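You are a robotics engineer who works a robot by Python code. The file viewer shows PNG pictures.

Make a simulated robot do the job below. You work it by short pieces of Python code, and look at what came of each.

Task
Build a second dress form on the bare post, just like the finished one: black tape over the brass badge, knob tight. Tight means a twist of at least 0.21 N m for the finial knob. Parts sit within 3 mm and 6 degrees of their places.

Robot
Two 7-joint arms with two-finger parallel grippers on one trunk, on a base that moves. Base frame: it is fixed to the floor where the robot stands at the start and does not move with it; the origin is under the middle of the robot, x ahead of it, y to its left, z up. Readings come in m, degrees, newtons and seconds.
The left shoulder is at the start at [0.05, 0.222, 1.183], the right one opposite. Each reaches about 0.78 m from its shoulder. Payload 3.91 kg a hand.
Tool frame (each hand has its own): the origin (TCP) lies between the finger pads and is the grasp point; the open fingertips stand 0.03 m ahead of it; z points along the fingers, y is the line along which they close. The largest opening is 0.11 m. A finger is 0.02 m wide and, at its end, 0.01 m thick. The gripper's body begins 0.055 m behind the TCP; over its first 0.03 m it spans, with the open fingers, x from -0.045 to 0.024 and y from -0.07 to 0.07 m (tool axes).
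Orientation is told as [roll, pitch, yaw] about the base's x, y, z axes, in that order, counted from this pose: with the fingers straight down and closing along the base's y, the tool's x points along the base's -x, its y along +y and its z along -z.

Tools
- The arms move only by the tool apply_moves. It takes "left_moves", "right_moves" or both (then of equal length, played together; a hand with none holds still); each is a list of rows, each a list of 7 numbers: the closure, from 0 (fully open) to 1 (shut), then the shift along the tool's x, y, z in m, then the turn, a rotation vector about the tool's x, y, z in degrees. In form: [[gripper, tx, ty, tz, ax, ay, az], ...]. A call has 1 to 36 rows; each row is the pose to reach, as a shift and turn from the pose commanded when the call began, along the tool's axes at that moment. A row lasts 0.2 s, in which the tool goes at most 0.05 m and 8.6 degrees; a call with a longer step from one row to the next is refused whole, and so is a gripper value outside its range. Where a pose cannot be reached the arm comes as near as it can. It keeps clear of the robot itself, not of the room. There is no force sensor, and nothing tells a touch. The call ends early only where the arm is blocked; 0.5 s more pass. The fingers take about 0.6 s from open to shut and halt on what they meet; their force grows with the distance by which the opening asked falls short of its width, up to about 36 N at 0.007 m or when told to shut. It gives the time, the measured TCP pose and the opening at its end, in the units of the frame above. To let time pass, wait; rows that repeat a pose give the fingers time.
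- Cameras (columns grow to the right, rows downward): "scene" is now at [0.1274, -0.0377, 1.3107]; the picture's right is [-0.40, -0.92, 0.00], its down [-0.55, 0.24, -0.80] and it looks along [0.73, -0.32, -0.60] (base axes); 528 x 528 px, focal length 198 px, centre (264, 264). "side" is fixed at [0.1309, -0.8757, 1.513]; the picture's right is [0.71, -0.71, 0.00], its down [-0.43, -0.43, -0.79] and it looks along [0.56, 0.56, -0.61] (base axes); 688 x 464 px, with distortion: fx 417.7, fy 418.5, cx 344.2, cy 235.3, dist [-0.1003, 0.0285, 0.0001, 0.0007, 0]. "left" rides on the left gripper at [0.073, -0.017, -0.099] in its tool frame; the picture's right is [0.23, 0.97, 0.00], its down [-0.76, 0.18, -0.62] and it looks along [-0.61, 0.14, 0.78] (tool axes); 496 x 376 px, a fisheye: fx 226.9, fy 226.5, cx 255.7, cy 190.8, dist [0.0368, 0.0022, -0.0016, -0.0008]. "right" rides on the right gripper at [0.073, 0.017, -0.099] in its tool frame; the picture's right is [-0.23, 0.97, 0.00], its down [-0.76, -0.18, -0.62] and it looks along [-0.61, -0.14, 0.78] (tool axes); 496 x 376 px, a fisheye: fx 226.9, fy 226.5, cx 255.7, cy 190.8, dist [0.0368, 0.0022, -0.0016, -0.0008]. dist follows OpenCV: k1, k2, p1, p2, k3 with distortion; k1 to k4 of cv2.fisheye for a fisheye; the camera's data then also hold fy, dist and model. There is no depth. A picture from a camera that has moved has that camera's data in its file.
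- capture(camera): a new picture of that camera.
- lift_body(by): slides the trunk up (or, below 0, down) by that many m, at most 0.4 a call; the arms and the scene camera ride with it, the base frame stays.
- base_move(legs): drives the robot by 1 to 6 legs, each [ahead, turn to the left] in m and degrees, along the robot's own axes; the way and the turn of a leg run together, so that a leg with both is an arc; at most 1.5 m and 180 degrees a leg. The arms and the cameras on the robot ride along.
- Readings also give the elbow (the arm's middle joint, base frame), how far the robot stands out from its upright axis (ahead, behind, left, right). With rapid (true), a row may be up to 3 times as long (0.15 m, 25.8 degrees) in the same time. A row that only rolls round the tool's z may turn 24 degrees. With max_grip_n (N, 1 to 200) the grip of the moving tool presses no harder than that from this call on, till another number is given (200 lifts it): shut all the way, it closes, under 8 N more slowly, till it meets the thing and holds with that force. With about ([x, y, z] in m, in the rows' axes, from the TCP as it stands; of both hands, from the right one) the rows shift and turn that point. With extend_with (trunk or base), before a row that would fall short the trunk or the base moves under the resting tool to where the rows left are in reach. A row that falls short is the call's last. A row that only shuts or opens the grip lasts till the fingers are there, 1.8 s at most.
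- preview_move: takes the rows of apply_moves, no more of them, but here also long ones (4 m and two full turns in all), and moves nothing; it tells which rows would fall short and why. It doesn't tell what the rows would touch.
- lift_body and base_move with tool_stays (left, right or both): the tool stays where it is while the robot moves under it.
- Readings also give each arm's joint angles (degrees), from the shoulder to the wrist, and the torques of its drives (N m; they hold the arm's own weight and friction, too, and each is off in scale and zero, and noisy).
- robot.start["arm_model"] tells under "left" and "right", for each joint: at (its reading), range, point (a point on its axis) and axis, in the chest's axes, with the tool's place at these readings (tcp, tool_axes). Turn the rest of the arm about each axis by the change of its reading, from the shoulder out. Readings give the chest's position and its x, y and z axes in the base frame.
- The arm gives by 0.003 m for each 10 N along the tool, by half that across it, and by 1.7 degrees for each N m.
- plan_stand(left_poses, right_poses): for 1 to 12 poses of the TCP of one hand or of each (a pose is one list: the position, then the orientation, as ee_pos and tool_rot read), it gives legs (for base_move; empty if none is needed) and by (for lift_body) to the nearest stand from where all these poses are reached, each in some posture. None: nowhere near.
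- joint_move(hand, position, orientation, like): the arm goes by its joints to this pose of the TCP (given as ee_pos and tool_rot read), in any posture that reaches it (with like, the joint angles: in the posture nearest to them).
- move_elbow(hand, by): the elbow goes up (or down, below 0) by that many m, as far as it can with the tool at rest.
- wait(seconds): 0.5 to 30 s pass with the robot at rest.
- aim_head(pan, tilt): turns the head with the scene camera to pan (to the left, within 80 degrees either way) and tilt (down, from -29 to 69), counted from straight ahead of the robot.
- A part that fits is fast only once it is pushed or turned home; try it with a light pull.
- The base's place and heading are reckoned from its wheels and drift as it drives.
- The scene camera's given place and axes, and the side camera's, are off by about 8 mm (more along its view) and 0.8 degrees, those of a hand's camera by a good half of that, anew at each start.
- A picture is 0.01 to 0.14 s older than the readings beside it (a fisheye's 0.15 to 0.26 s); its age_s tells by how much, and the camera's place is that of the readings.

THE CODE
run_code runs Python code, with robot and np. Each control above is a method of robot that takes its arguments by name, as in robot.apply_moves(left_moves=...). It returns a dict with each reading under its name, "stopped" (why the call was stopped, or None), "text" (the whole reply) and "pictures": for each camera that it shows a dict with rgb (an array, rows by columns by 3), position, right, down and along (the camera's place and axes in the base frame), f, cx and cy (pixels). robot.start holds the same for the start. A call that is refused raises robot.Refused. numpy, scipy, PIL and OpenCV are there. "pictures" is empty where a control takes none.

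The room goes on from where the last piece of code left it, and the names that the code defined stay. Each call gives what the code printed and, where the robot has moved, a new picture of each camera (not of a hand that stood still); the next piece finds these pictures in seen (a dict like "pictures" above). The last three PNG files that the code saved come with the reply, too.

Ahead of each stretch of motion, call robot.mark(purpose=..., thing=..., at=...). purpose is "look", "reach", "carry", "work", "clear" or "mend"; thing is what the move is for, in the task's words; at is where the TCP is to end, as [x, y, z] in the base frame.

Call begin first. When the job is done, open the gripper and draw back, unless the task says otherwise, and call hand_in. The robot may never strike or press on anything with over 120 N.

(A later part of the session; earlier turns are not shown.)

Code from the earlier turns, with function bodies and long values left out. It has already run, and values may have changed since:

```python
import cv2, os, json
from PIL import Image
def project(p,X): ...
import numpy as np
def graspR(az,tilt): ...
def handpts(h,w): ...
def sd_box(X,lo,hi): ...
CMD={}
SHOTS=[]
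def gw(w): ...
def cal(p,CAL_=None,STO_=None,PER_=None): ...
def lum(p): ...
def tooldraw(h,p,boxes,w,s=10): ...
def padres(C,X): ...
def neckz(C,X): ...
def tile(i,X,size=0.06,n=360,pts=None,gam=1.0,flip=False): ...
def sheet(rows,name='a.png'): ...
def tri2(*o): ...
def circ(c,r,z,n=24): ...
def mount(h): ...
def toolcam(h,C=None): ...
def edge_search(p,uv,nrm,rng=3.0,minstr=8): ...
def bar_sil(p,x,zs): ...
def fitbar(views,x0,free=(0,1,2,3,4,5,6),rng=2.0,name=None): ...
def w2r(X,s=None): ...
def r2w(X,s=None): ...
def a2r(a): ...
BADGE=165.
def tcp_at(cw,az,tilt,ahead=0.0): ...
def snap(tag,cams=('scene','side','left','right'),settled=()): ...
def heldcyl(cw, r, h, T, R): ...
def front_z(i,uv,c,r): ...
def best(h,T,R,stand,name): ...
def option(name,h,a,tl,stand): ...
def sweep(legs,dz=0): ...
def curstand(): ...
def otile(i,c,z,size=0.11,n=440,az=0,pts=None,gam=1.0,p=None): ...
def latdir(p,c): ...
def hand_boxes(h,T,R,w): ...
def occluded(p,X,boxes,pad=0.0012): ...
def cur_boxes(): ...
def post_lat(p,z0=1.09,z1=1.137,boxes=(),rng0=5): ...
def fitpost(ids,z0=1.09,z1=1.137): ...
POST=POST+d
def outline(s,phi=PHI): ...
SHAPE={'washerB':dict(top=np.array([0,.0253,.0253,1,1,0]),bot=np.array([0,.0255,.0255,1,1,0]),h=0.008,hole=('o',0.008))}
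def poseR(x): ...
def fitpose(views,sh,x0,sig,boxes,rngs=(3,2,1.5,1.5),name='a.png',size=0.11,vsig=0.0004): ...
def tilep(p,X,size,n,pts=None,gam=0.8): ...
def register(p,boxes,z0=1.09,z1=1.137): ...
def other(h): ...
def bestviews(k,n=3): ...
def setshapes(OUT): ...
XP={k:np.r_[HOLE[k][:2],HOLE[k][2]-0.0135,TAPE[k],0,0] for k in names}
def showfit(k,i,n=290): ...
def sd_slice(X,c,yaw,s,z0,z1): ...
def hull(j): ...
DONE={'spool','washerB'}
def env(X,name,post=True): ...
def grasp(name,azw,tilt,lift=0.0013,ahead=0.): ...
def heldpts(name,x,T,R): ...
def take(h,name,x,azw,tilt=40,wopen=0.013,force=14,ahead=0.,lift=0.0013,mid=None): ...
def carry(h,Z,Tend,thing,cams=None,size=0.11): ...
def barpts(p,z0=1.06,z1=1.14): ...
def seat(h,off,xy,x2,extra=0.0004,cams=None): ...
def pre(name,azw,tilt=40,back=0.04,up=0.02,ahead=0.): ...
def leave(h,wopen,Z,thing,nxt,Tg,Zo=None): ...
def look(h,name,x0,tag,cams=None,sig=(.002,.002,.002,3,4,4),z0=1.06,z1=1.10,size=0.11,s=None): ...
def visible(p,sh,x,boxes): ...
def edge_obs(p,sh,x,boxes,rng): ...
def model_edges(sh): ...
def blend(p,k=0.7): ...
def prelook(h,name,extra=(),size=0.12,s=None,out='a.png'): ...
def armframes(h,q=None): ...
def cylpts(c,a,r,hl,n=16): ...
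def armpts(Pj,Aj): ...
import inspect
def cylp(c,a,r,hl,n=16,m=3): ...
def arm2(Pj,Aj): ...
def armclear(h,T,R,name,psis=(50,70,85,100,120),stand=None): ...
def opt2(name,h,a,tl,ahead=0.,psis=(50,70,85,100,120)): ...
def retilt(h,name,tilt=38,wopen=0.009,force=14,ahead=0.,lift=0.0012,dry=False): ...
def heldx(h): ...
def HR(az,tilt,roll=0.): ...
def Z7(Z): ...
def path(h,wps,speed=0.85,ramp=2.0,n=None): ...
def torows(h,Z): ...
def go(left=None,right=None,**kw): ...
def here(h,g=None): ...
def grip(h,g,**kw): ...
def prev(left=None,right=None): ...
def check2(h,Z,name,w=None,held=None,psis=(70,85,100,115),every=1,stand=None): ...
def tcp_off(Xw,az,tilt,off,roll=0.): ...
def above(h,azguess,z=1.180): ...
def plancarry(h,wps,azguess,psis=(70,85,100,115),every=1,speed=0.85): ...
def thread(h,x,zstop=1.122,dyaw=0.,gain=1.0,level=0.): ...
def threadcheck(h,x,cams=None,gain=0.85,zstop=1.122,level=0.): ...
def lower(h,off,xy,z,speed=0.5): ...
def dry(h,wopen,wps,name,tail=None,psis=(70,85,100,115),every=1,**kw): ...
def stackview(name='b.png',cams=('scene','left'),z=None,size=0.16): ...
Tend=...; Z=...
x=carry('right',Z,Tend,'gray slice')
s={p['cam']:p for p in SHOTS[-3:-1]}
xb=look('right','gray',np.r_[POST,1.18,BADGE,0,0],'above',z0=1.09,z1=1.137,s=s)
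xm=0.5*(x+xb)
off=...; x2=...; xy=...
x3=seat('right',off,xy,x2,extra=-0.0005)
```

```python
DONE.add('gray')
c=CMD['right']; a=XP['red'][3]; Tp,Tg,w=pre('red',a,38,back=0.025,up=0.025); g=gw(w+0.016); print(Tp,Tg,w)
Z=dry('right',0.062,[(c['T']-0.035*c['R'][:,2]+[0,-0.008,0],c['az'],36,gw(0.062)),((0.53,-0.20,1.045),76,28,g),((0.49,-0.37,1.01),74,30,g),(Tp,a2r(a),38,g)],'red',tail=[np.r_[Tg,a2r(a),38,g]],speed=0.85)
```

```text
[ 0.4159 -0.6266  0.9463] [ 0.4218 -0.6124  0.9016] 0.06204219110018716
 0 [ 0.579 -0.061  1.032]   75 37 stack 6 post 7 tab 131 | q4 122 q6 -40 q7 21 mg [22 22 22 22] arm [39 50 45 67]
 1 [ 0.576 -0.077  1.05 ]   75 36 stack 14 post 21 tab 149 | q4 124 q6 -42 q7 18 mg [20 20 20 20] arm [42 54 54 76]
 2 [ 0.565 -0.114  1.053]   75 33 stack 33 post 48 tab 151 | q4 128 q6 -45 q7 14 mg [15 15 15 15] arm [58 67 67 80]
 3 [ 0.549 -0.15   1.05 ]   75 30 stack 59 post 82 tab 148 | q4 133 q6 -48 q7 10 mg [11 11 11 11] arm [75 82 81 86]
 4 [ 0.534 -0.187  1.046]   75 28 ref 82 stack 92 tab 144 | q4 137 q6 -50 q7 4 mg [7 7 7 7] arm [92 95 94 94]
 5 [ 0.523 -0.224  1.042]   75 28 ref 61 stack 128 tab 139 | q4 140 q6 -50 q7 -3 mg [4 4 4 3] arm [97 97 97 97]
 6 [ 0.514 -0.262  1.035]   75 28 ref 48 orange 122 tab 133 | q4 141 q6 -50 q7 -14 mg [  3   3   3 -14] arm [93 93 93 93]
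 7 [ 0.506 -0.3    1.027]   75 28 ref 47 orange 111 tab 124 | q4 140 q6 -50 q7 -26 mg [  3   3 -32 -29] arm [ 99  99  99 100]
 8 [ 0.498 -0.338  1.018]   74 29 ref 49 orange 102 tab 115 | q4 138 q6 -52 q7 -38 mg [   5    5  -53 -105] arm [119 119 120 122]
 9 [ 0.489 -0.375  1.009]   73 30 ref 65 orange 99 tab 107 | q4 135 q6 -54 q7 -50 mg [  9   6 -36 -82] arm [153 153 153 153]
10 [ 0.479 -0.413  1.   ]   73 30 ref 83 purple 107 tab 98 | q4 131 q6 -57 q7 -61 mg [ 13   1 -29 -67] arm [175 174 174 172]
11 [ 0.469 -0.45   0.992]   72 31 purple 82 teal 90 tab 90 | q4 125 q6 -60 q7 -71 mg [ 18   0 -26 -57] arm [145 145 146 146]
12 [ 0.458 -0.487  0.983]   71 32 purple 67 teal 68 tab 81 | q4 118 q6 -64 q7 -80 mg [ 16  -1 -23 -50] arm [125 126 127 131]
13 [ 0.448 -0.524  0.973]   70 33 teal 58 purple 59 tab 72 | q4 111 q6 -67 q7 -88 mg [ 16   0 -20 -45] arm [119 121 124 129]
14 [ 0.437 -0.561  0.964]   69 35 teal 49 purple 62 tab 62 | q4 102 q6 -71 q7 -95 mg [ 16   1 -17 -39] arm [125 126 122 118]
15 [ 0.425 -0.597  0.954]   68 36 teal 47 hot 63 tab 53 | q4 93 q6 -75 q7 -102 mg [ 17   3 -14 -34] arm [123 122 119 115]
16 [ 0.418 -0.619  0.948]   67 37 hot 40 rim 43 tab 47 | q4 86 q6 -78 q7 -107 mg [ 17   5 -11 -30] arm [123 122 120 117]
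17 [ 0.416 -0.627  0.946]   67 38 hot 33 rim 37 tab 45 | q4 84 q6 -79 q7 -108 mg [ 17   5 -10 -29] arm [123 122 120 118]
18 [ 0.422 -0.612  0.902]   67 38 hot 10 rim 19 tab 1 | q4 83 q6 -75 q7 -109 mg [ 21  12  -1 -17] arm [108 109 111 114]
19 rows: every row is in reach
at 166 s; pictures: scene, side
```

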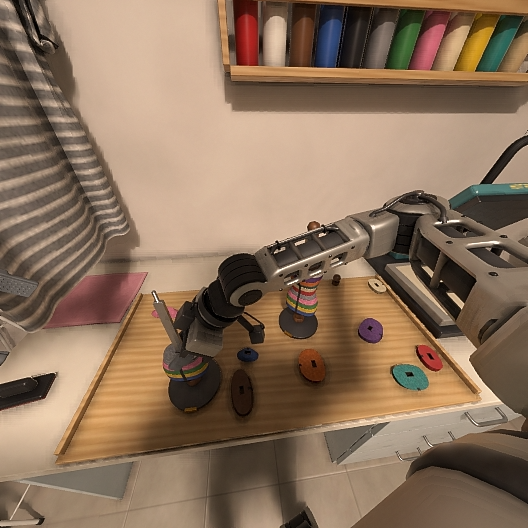

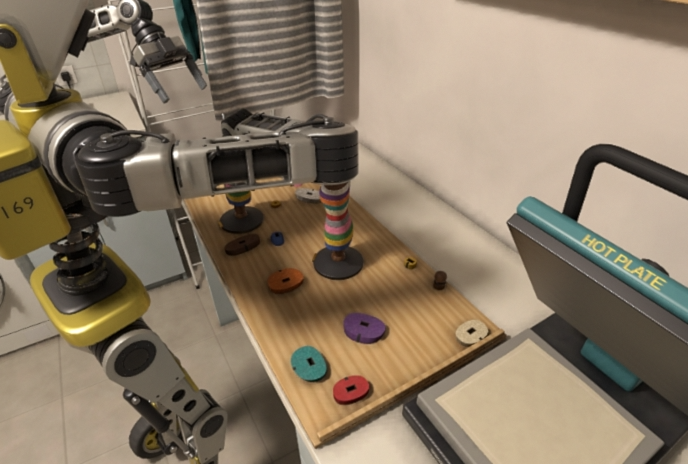

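```python
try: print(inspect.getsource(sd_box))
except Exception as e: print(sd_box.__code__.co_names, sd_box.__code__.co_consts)
R=graspR(a2r(a),38); parts=handpts('right',0.078); print([ (len(P),P.min(0).round(3),P.max(0).round(3)) for P in parts])
X=r2w(np.vstack(parts)@R.T+Tg); d=env(X,'red')['hot']; print(X[d.argmin()],np.vstack(parts)[d.argmin()])
gx,gy=np.meshgrid(np.arange(0.25,0.8,0.004),np.arange(-1.0,-0.6,0.004)); P=np.c_[gx.ravel(),gy.ravel(),np.full(gx.size,0.915)]; dd=env(P,'red')['hot']; E=P[(dd>0)&(dd<0.003)]; E[:,2]=0.92
s=snap('hot',('side','scene')); ims=[]
for k,(x0_,y0_,x1_,y1_) in (('side',(300,330,560,464)),('scene',(370,250,528,420))):
    p=cal(s[k]); f=5; im=cv2.resize(p['rgb'][y0_:y1_,x0_:x1_],None,fx=f,fy=f,interpolation=cv2.INTER_CUBIC)
    for Q,col in ((E,(0,255,0)),(X[np.vstack(parts)[:,0]>0.04],(255,0,0))):
        for u,v in project(p,Q):
            if np.isfinite(u): cv2.circle(im,(int((u-x0_+.5)*f),int((v-y0_+.5)*f)),1,col,-1)
    Image.fromarray(im).save('a.png' if k=='side' else 'b.png')
```

```text
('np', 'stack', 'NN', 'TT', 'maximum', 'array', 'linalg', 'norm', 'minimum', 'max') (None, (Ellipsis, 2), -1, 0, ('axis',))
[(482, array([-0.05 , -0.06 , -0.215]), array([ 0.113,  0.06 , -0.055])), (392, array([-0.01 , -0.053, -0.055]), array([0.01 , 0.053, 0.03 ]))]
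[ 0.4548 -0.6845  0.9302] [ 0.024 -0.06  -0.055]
at 166 s; pictures: a.png, b.png
```

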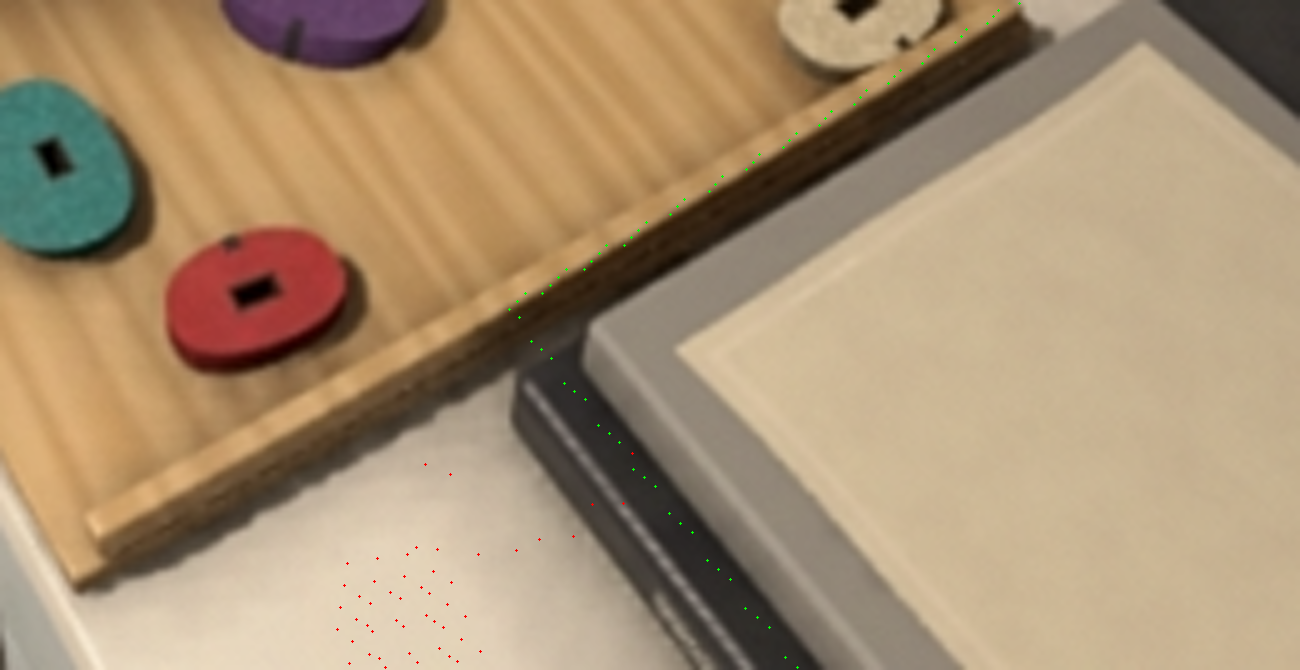

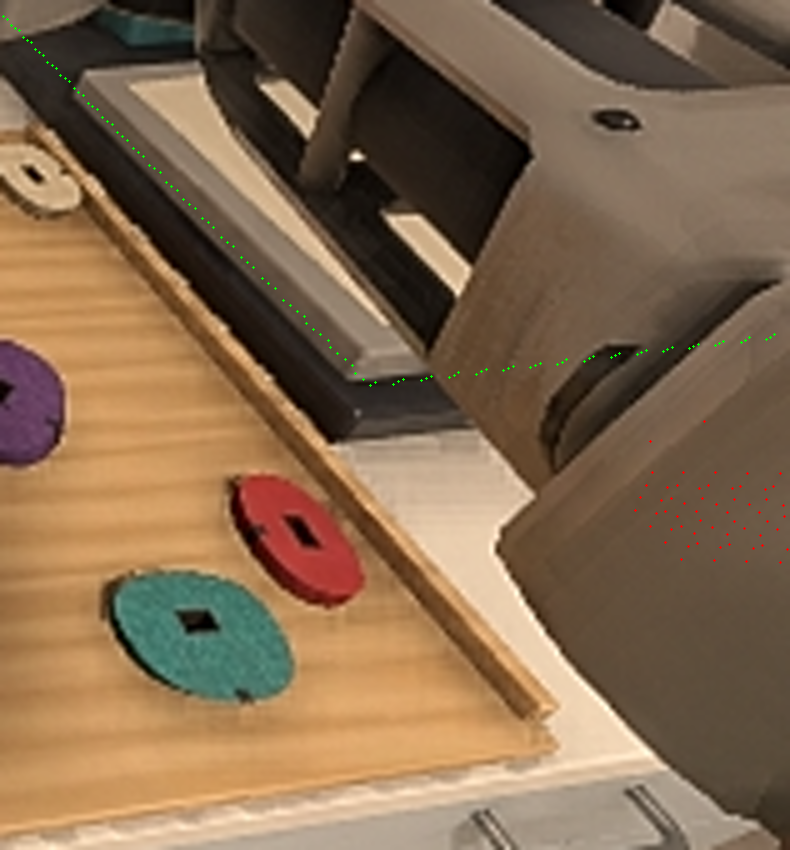

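```python
leave('right',0.062,Z,'gray slice','red slice',Tg)
x,s=prelook('right','red'); print(x,XP['red'])
stackview();
```

```text
right at [ 0.5788 -0.0564  1.0251] az,tilt [75.2 38.1] err mm [-0.9  0.3 -0.7] rot [ 0.1  -0.03 -0.02] w 0.0616 q [88.0, 34.9, -100.9, 121.7, 69.3, -44.2, 20.9] elbow [0.5299, -0.4534, 1.2256] chest [0.208, -0.0891, 1.2367]
right at [ 0.413  -0.6269  0.9452] az,tilt [67.7 37.9] err mm [-2.9 -0.3 -1.1] rot [-0.09  0.04  0.05] w 0.0778 q [99.7, 119.2, -120.1, 84.6, 125.5, -77.9, -110.1] elbow [0.1499, -0.5779, 1.2075] chest [0.2083, -0.0882, 1.2358]
right #126 TCP by camera data - cmd mm [-1.5  0.4 -0.5] [-0.01  0.04  0.12]
fit-x0: mm [-0.1  0.9  0. ] deg [ 0.9  0.  -0. ] sd [0.7 0.7 0.3] [0.8 0.2 0.2] [(126, 112, 0.19)]
[ 0.4234 -0.6022  0.8708 68.5421  0.0048 -0.0045] [ 0.4235 -0.6031  0.8708 67.6057  0.      0.    ]
left #128 TCP by camera data - cmd mm [ 0.8 -0.4  0.6] [ 0.02 -0.2  -0.21]
at 171 s; pictures: scene, right, side, a.png, b.png
```

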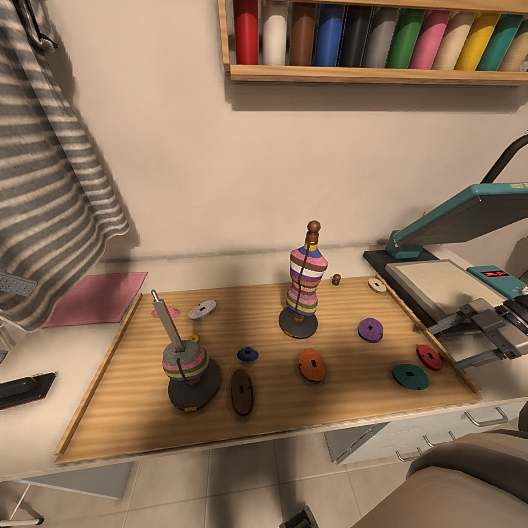

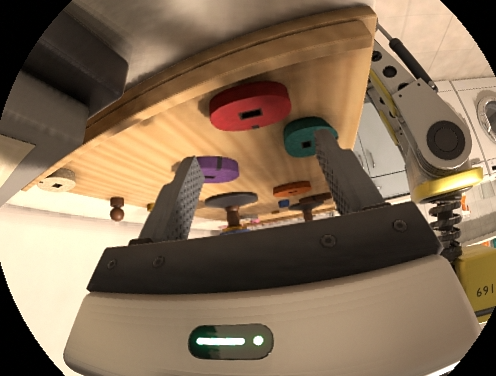

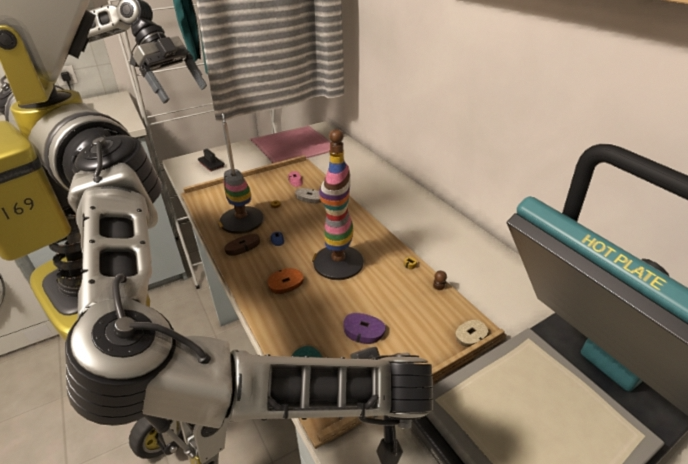

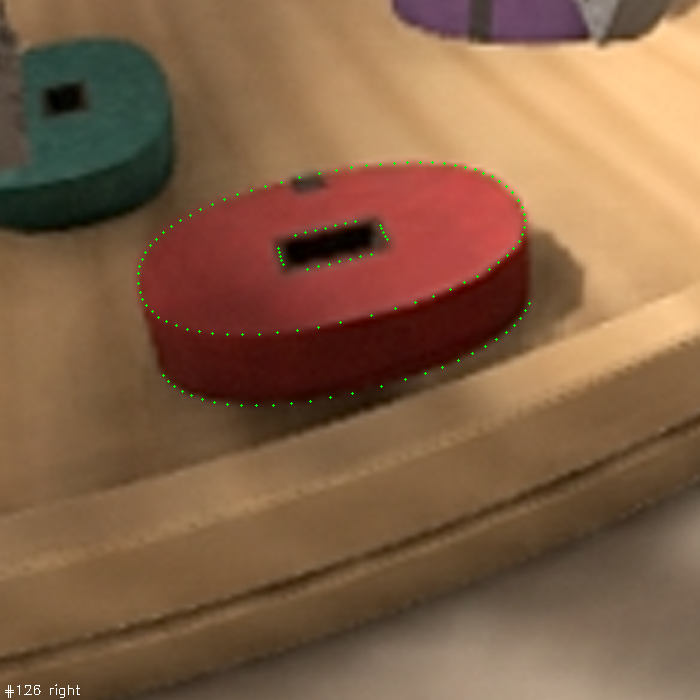

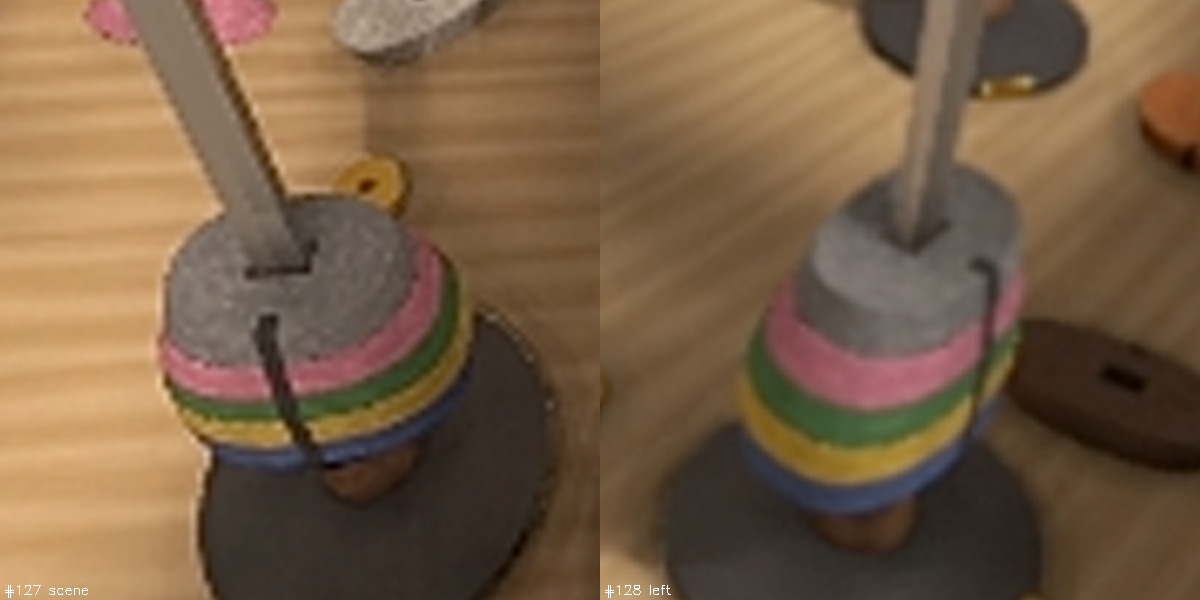

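```python
take('right','red',x,x[3],tilt=38,wopen=0.013,force=14,lift=0.0015)
c=CMD['right']
Z,Tend=plancarry('right',[(c['T']+[0.003,0.008,0.035],c['az'],38,1),((0.485,-0.44,1.02),74,36,1),((0.523,-0.30,1.115),84,35,1),((0.56,-0.165,1.21),118,36,1)],165,speed=0.85)
```

```text
right at [ 0.4215 -0.6113  0.902 ] az,tilt [68.9 38.1] err mm [-0.4  0.5  0.2] rot [0.12 0.04 0.28] w 0.0755 q [103.8, 116.0, -131.7, 83.1, 127.5, -70.8, -113.8] elbow [0.1698, -0.5842, 1.1957] chest [0.2083, -0.0881, 1.2358]
right at [ 0.4214 -0.6114  0.902 ] az,tilt [68.7 38.1] err mm [-0.5  0.4  0.2] rot [0.12 0.04 0.08] w 0.0607 q [103.7, 116.0, -131.6, 83.2, 127.5, -70.8, -113.8] elbow [0.1648, -0.5856, 1.1955] chest [0.2084, -0.0882, 1.2358]
expected width 0.062
 0 [ 0.422 -0.611  0.909]   68 38 hot 17 teal 24 tab 8 held:rim 22 | q4 83 q6 -75 q7 -109 mg [ 20  11  -2 -19] arm [113 114 115 114]
 1 [ 0.424 -0.607  0.928]   68 38 teal 33 hot 36 tab 27 held:teal 27 | q4 87 q6 -76 q7 -107 mg [ 19   8  -7 -26] arm [120 118 116 114]
 2 [ 0.431 -0.589  0.955]   68 37 teal 44 hot 67 tab 54 held:teal 40 | q4 94 q6 -75 q7 -102 mg [ 18   3 -14 -34] arm [120 119 116 112]
 3 [ 0.444 -0.555  0.974]   69 37 teal 60 purple 68 tab 73 held:teal 58 | q4 102 q6 -72 q7 -96 mg [ 16   1 -18 -41] arm [120 121 118 112]
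 4 [ 0.457 -0.52   0.988]   70 36 teal 73 purple 73 tab 87 held:teal 72 | q4 110 q6 -68 q7 -89 mg [ 16  -1 -22 -47] arm [110 113 116 121]
 5 [ 0.47  -0.483  1.   ]   72 36 purple 86 teal 88 tab 99 held:purple 86 | q4 117 q6 -65 q7 -82 mg [ 17  -1 -25 -54] arm [113 114 117 121]
 6 [ 0.483 -0.448  1.016]   73 36 ref 103 purple 107 tab 114 held:purple 106 | q4 122 q6 -62 q7 -75 mg [ 19  -2 -30 -62] arm [130 130 131 133]
 7 [ 0.493 -0.414  1.036]   75 35 ref 81 orange 138 tab 134 held:ref 92 | q4 127 q6 -59 q7 -68 mg [ 16  -2 -37 -72] arm [154 154 154 154]
 8 [ 0.502 -0.381  1.058]   77 35 ref 59 orange 147 tab 156 held:ref 73 | q4 131 q6 -58 q7 -61 mg [ 13  -2 -48 -83] arm [170 170 170 166]
 9 [ 0.51  -0.349  1.081]   79 35 ref 46 orange 166 tab 179 held:ref 61 | q4 133 q6 -57 q7 -55 mg [ 10   0 -66 -95] arm [147 150 152 151]
10 [ 0.519 -0.316  1.104]   82 35 ref 40 orange 189 tab 202 held:ref 62 | q4 134 q6 -57 q7 -49 mg [  10   10  -95 -107] arm [118 120 123 129]
11 [ 0.527 -0.284  1.127]   86 35 ref 50 stack 206 tab 225 held:ref 74 | q4 132 q6 -58 q7 -46 mg [ 11  11 -13 -28] arm [100 101 103 106]
12 [ 0.536 -0.254  1.152]   92 35 ref 45 post 173 tab 251 held:ref 98 | q4 129 q6 -60 q7 -46 mg [ 15  15  13 -11] arm [97 98 98 99]
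13 [ 0.543 -0.226  1.176]   99 35 ref 69 post 141 tab 274 held:ref 125 | q4 124 q6 -64 q7 -48 mg [20 20 20  3] arm [104 105 105 105]
14 [ 0.55  -0.202  1.194]  106 35 ref 61 post 117 tab 293 held:post 120 | q4 118 q6 -67 q7 -52 mg [25 25 25 12] arm [100 115 117 117]
15 [ 0.556 -0.18   1.207]  113 35 ref 54 post 93 tab 305 held:post 100 | q4 113 q6 -71 q7 -56 mg [25 31 22 10] arm [ 91 114 129 130]
16 [ 0.562 -0.159  1.21 ]  120 36 ref 58 post 71 tab 309 held:post 78 | q4 107 q6 -74 q7 -60 mg [22 32 21  9] arm [ 77 106 128 139]
17 [ 0.568 -0.138  1.21 ]  127 36 post 50 ref 71 tab 309 held:post 56 | q4 102 q6 -77 q7 -65 mg [20 29 20  8] arm [ 61  95 124 143]
18 [ 0.574 -0.118  1.211]  134 36 post 34 ref 92 tab 309 held:post 37 | q4 96 q6 -81 q7 -71 mg [17 26 20  8] arm [ 48  86 119 144]
19 [ 0.579 -0.1    1.211]  141 36 post 22 ref 121 tab 310 held:post 21 | q4 89 q6 -85 q7 -76 mg [14 22 19  8] arm [ 38  77 115 145]
20 [ 0.584 -0.083  1.211]  147 37 post 16 ref 153 tab 310 held:post 14 | q4 83 q6 -90 q7 -82 mg [10 18 19  8] arm [ 30  70 111 145]
21 [ 0.589 -0.068  1.211]  154 37 post 18 stack 171 tab 310 held:post 17 | q4 76 q6 -95 q7 -88 mg [ 6 13 19  8] arm [ 27  64 107 145]
22 [ 0.592 -0.057  1.211]  160 37 post 25 stack 171 tab 310 held:post 22 | q4 70 q6 -100 q7 -93 mg [ 2  9 15  8] arm [ 35  61 107 145]
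23 [ 0.594 -0.051  1.211]  164 37 post 30 stack 171 tab 310 held:post 22 | q4 67 q6 -103 q7 -96 mg [ 0  6 12  9] arm [ 42  61 107 144]
24 [ 0.595 -0.049  1.211]  165 38 post 32 stack 171 tab 310 held:post 22 | q4 65 q6 -104 q7 -97 mg [-1  5 11  9] arm [ 45  62 106 145]
 0 [ 0.595 -0.049  1.161]  165 38 post 23 stack 121 tab 260 | q4 69 q6 -98 q7 -99 mg [ 3 10 16 12] arm [ 38  37  79 118]
 1 [ 0.595 -0.049  1.121]  165 38 post 23 stack 81 tab 220 | q4 71 q6 -95 q7 -101 mg [ 5 13 20 15] arm [26 28 57 97]
 2 [ 0.595 -0.049  1.081]  165 38 post 7 stack 41 tab 180 | q4 71 q6 -92 q7 -103 mg [ 8 16 23 17] arm [23 28 37 77]
 3 [ 0.595 -0.049  1.04 ]  165 38 stack 1 post 6 tab 139 | q4 70 q6 -89 q7 -105 mg [11 19 26 19] arm [23 16 26 57]
29 rows: every row is in reach
at 173 s; pictures: scene, right, side
```

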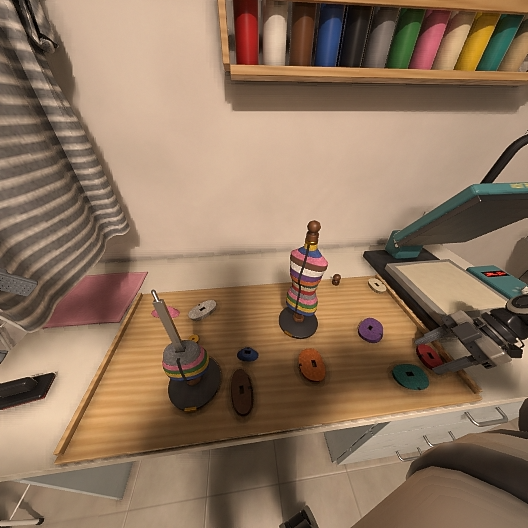

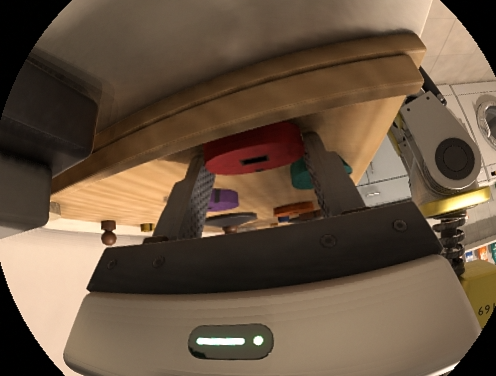

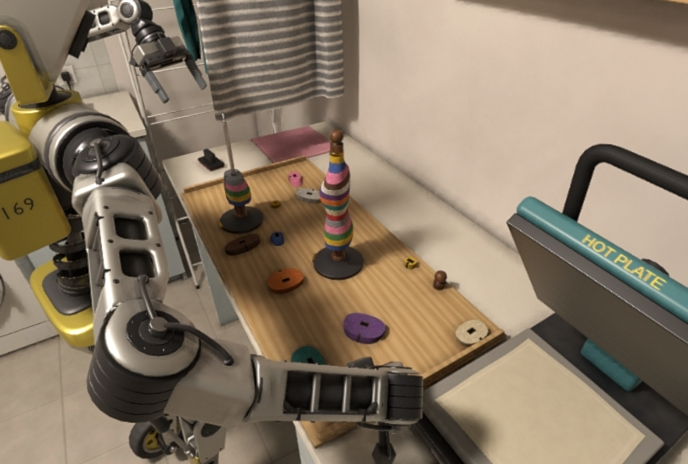

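```python
x=carry('right',Z,Tend,'red slice'); print(x)
```

```text
right at [ 0.5939 -0.048   1.2111] az,tilt [165.3  38.1] err mm [-1.1  0.9  0.1] rot [ 0.1   0.08 -0.08] w 0.0607 q [102.0, 7.8, -84.4, 66.5, 137.0, -106.8, -93.2] elbow [0.5577, -0.3201, 1.3016] chest [0.2091, -0.0893, 1.2378]
right #129 TCP by camera data - cmd mm [ 0.6 -0.3  0.3] [ 0.1   0.02 -0.26]
left #131 TCP by camera data - cmd mm [ 0.8 -0.6  0.5] [ 0.03 -0.18 -0.22]
  #129 right post off by 0.8 mm (dir -112), width +0.5
  #130 scene post off by -0.4 mm (dir 106), width +0.9
  #131 left post off by -1.2 mm (dir 13), width +1.7
fit-x0: mm [ 2.1 -0.8 -0.3] deg [-0.5 -0.3 -0.7] sd [0.3 0.2 0.4] [0.6 0.3 0.3] [(129, 96, 0.29), (130, 104, 0.22), (131, 24, 0.87)]
[  0.585   -0.0477   1.1797 164.489   -0.3225  -0.7221]
at 179 s; pictures: scene, right, side, a.png
```

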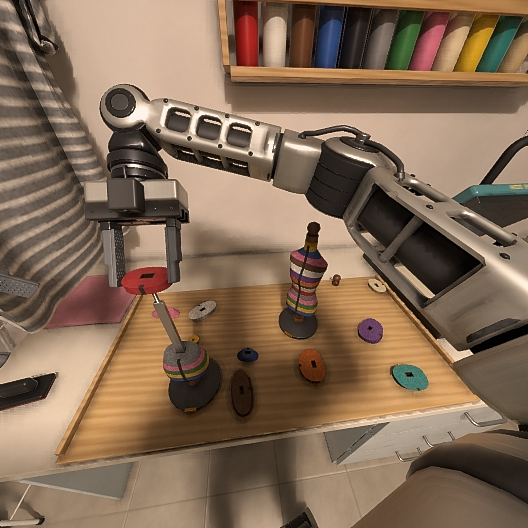

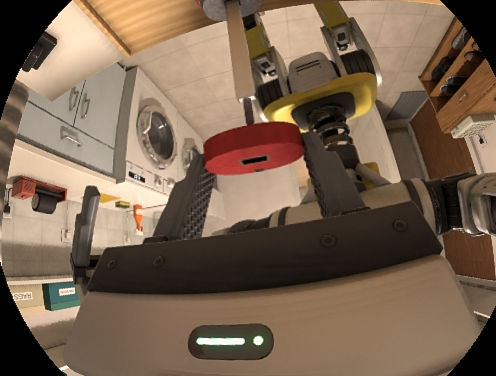

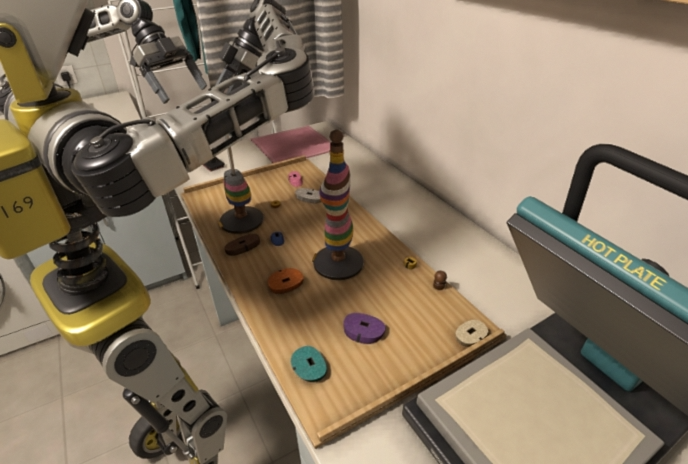

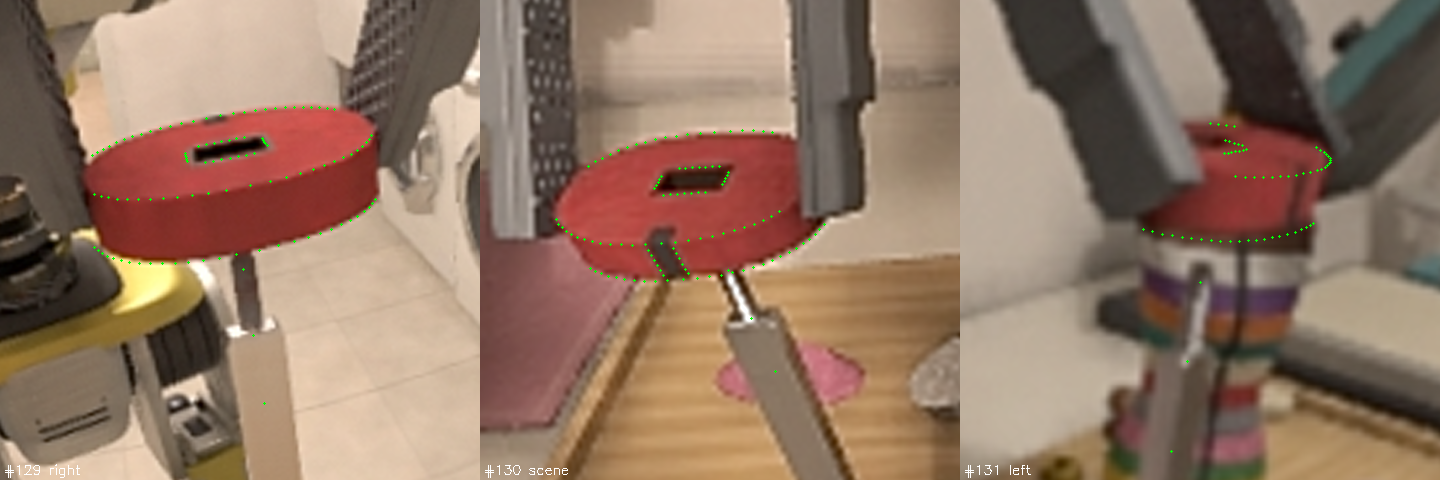

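```python
s={p['cam']:p for p in SHOTS[-3:]}; bx=cur_boxes(); V=[register(p,bx,1.09,1.137) for p in s.values()]
for dz in (-0.001,-0.002,-0.003):
    for dx in (0.002,0.0035):
        W=[dict(v) for v in V]; W[2]['position']=W[2]['position']+[0,0,dz]
        print(dz,dx,end=' '); xb=fitpose(W,SHAPE['red'],np.r_[POST+[dx,-0.0008],1.1797,BADGE,0,0],(.003,.002,.002,3,4,4),bx,rngs=(3,2,1.5,1.5),name='a.png' if (dz,dx)==(-0.002,0.002) else None); print('   ',((xb[:2]-POST)*1000).round(1))
xb=fitpose(V[:2],SHAPE['red'],np.r_[POST+[0.002,-0.0008],1.1797,BADGE,0,0],(.003,.002,.002,3,4,4),bx,name=None); print(((xb[:2]-POST)*1000).round(1))
```

```text
#129 right post off by 0.8 mm (dir -112), width +0.5
  #130 scene post off by -0.4 mm (dir 106), width +0.9
  #131 left post off by -1.2 mm (dir 13), width +1.7
-0.001 0.002 fit-x0: mm [0.4 0.  0.3] deg [-0.8 -0.1 -0.7] sd [0.4 0.2 0.4] [0.5 0.3 0.3] [(129, 96, 0.28), (130, 103, 0.23), (131, 31, 0.67)]
    [ 2.4 -0.8]
-0.001 0.0035 fit-x0: mm [-1.1  0.   0.3] deg [-0.8 -0.1 -0.7] sd [0.4 0.2 0.4] [0.5 0.3 0.3] [(129, 96, 0.27), (130, 103, 0.23), (131, 32, 0.58)]
    [ 2.4 -0.8]
-0.002 0.002 fit-x0: mm [0.3 0.1 0. ] deg [-0.7 -0.1 -0.7] sd [0.4 0.2 0.4] [0.5 0.3 0.3] [(129, 96, 0.28), (130, 103, 0.21), (131, 30, 0.96)]
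    [ 2.3 -0.7]
-0.002 0.0035 fit-x0: mm [-1.1  0.1 -0. ] deg [-0.7 -0.1 -0.7] sd [0.4 0.2 0.4] [0.5 0.3 0.3] [(129, 96, 0.27), (130, 103, 0.21), (131, 30, 0.96)]
    [ 2.4 -0.7]
-0.003 0.002 fit-x0: mm [ 0.3  0.1 -0.3] deg [-0.6 -0.2 -0.7] sd [0.4 0.2 0.4] [0.5 0.3 0.3] [(129, 96, 0.28), (130, 102, 0.21), (131, 31, 1.03)]
    [ 2.3 -0.7]
-0.003 0.0035 fit-x0: mm [-1.2  0.1 -0.3] deg [-0.7 -0.2 -0.7] sd [0.4 0.2 0.4] [0.5 0.3 0.3] [(129, 96, 0.28), (130, 103, 0.21), (131, 31, 1.05)]
    [ 2.3 -0.7]
fit-x0: mm [0.2 0.  0.1] deg [-0.7 -0.1 -0.7] sd [0.4 0.2 0.5] [0.6 0.3 0.3] [(129, 96, 0.29), (130, 102, 0.22)]
[ 2.2 -0.8]
at 179 s; pictures: a.png
```

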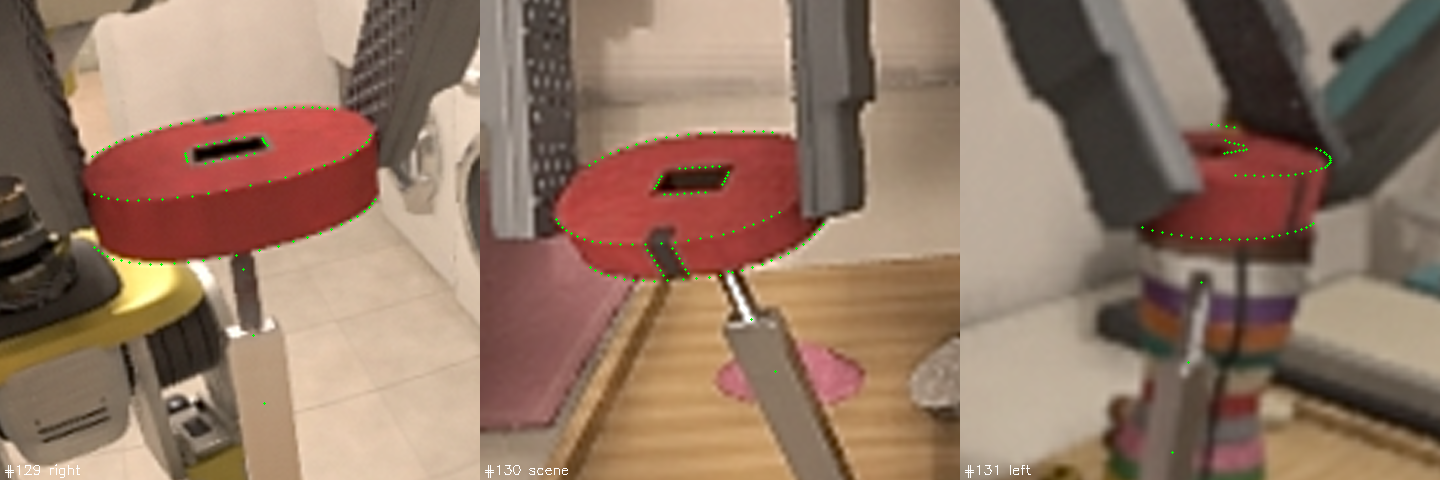

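```python
x[:2]=POST+[0.0026,-0.0008]
off,xy,x2=threadcheck('right',x,gain=0.88); print(x2)
```

```text
right at [ 0.5913 -0.0479  1.1538] az,tilt [165.7  38.1] err mm [-1.5  0.3  0.4] rot [ 0.02  0.1  -0.03] w 0.0607 q [95.7, 9.2, -85.8, 70.9, 131.9, -102.3, -95.0] elbow [0.563, -0.3237, 1.2688] chest [0.2087, -0.089, 1.2378]
right #132 TCP by camera data - cmd mm [0.1 1.  0.3] [ 0.12  0.12 -0.02]
left #134 TCP by camera data - cmd mm [ 0.5 -0.4  0.7] [ 0.02 -0.22 -0.21]
  #132 right post off by -0.5 mm (dir -111), width +0.7
  #133 scene post off by -0.3 mm (dir 106), width +0.7
  #134 left post off by -0.8 mm (dir 13), width +1.1
fit-x0: mm [-0.2  0.1  1.6] deg [ 0.1 -0.1 -0.8] sd [0.3 0.2 0.4] [0.6 0.3 0.3] [(132, 80, 0.27), (133, 95, 0.21), (134, 42, 0.71)]
[  0.5827  -0.0468   1.1236 165.0751  -0.1007  -0.8029]
at 181 s; pictures: scene, right, side, a.png
```

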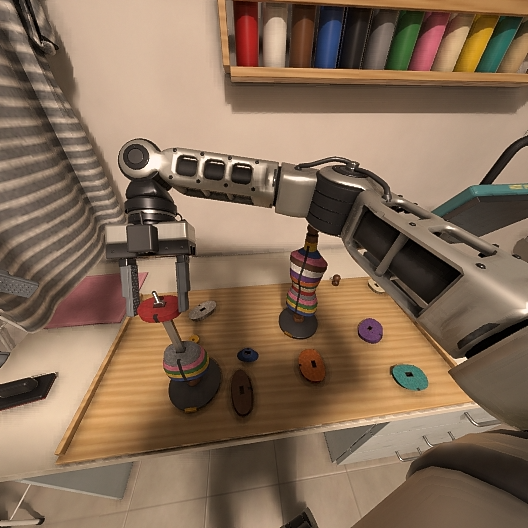

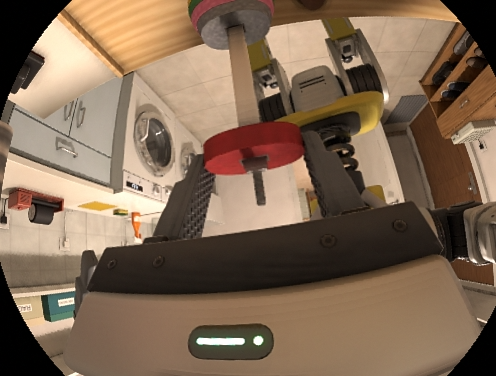

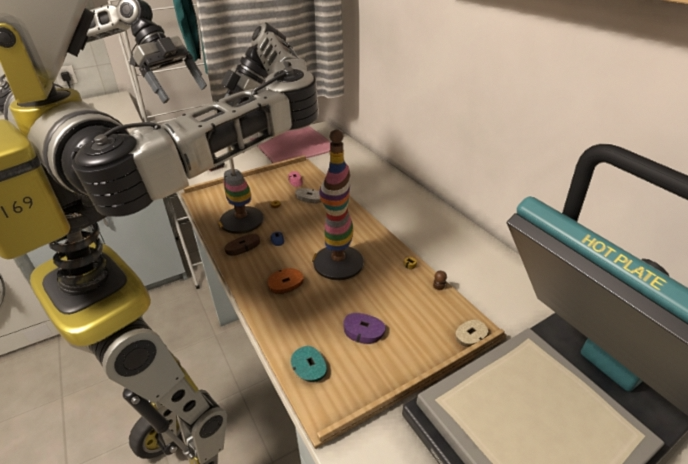

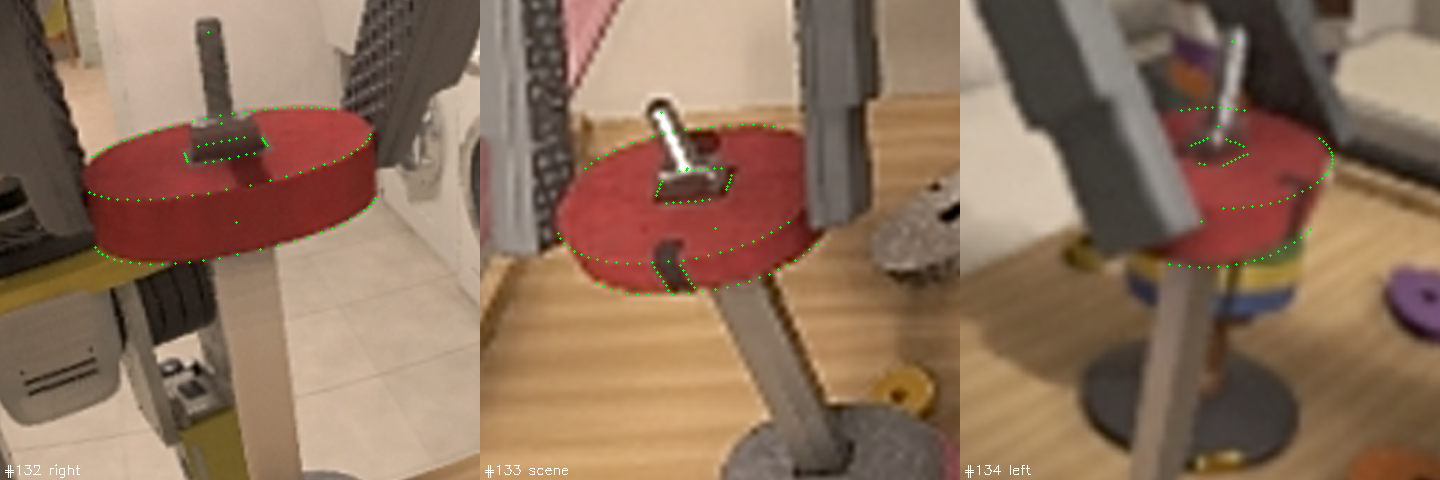

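```python
x3=seat('right',off,xy,x2,extra=-0.001); print(x3)
def armnow(h):
    Pj,Aj,_,_=armframes(h); out={}
    for k,X in arm2(Pj,Aj).items():
        e=env(r2w(X),None); out[k]={kk:int(e[kk].min()*1000) for kk in ('post','ref')}
    print(out)
armnow('right')
for a in (-101.4,): opt2('cream','right',a,38,psis=(70,85,100,115))
```

```text
right at [ 0.5907 -0.0476  1.0392] az,tilt [165.8  38. ] err mm [-2.1  0.6  0.5] rot [0.   0.   0.07] w 0.0607 q [85.1, 9.6, -92.0, 71.7, 123.6, -93.5, -101.4] elbow [0.5635, -0.3293, 1.212] chest [0.209, -0.0892, 1.2379]
right #135 TCP by camera data - cmd mm [-0.5  1.1  2. ] [ 0.25  0.   -0.1 ]
fit-x0: mm [ 0.5  0.3 -0.8] deg [-0.4  0.7 -0.1] sd [0.7 0.8 0.6] [1.7 1.7 1.5] [(135, 11, 0.31), (136, 61, 0.18)]
[  0.5834  -0.0466   1.0075 164.6323   0.6605  -0.1108]
{'wrist': {'post': 76, 'ref': 215}, 'fore': {'post': 78, 'ref': 19}, 'elbow': {'post': 233, 'ref': 30}, 'upper': {'post': 241, 'ref': 100}}
===== cream right -101.4 > 165 tilt 38 w 0.0676
pick [ 0.676 -0.671  0.902] hand [('rim', 7), ('knob', 9), ('hot', 32)]
  psi70 mg25 fore/hot 110 q=[42, 52, -41, 58, 25, -89, 103]
  psi85 mg29 fore/hot 102 q=[51, 56, -62, 58, 38, -85, 109]
  psi100 mg34 fore/hot 100 q=[64, 58, -86, 58, 51, -80, 114]
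  psi115 mg36 fore/hot 101 q=[77, 57, -111, 58, 63, -74, 118]
above [ 0.595 -0.049  1.211] hand [('post', 34), ('stack', 171), ('towel', 174)]
  psi70 mg0 elbow/ref 43 q=[91, 5, -66, 66, 123, -116, -85]
  psi85 mg6 elbow/ref 62 q=[99, 7, -79, 66, 133, -109, -91]
  psi100 mg11 elbow/ref 107 q=[107, 8, -93, 66, 144, -103, -97]
  psi115 mg9 fore/ref 145 q=[115, 6, -107, 66, 155, -99, -105]
seat [ 0.595 -0.049  1.053] hand [('post', 5), ('stack', 14), ('pbase', 82)]
  psi70 mg10 fore/ref 21 q=[75, 8, -74, 72, 110, -105, -95]
  psi85 mg18 fore/ref 16 q=[84, 10, -87, 72, 121, -97, -99]
  psi100 mg25 elbow/ref 28 q=[92, 9, -101, 72, 133, -90, -104]
  psi115 mg18 elbow/ref 63 q=[101, 6, -114, 72, 145, -84, -111]
at 183 s; pictures: scene, right, side, a.png
```

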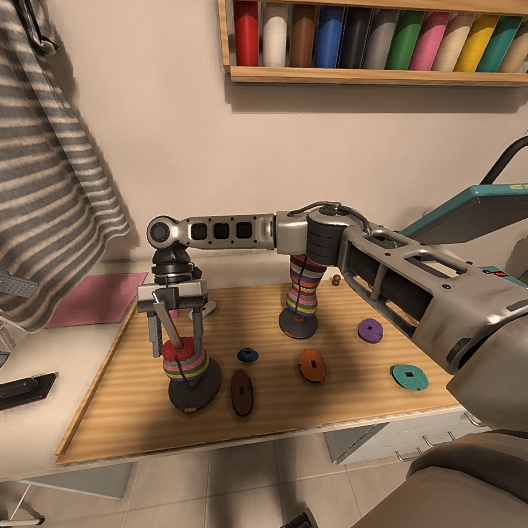

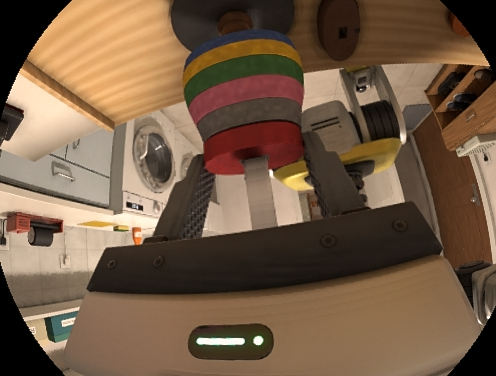

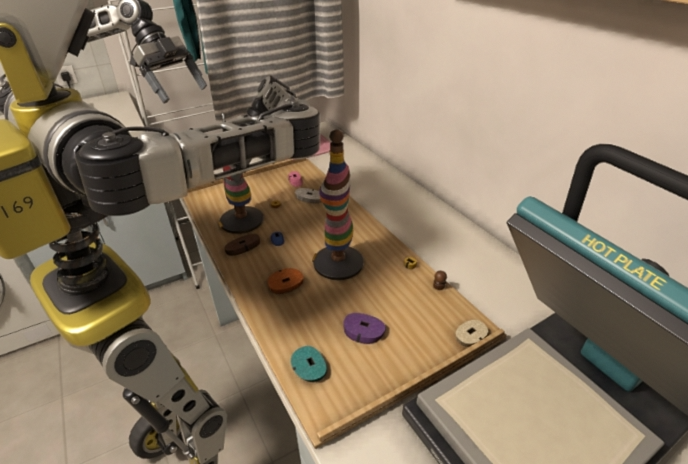

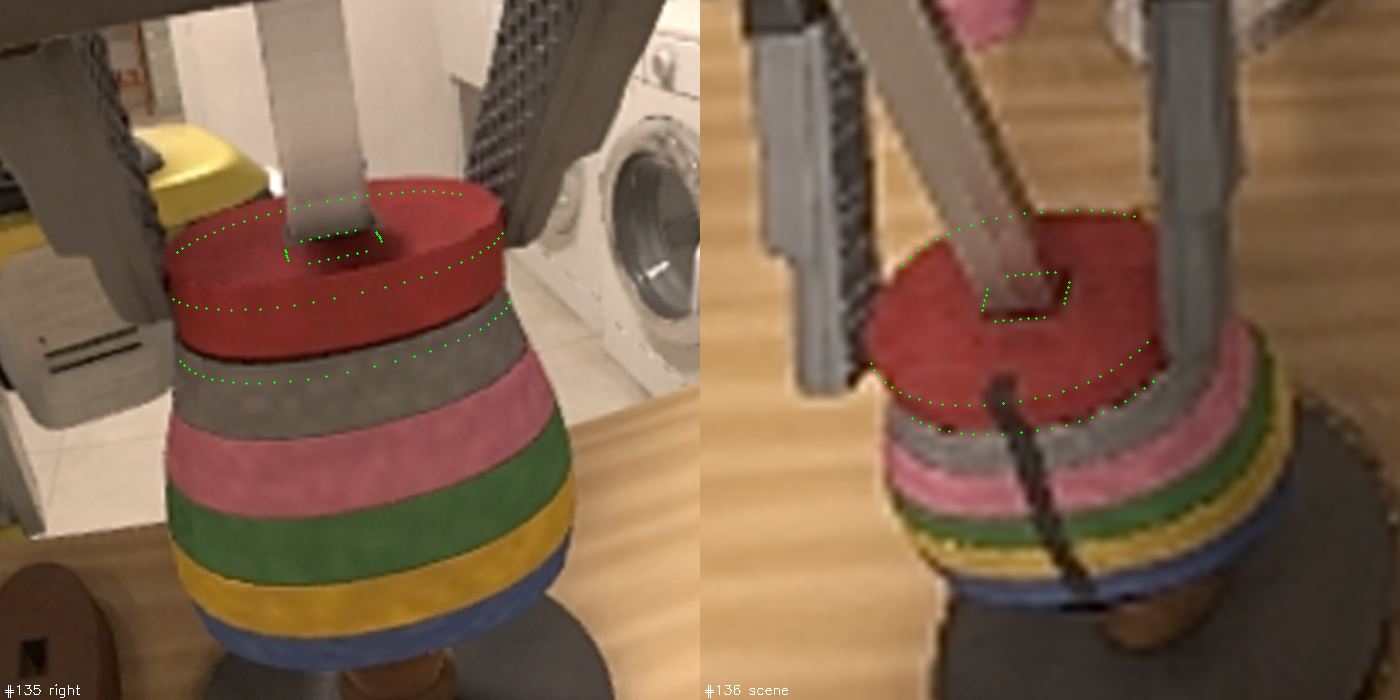

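```python
DONE.add('red')
K=np.array([0.742,-0.559,0.895])
ids=[93,99,101,126,124,125]
sheet([[tile(i,K,0.07,460,gam=0.75) for i in ids[:3]],[tile(i,K,0.07,460,gam=0.75) for i in ids[3:]]],'a.png')
print([(i,SHOTS[i]['cam'],SHOTS[i]['tag']) for i in ids])
```

```text
[(93, 'right', 'pink pre'), (99, 'right', 'pink lifted 2'), (101, 'right', 'pink lifted 3'), (126, 'right', 'red pre'), (124, 'side', 'hot'), (125, 'scene', 'hot')]
at 183 s; pictures: a.png
```

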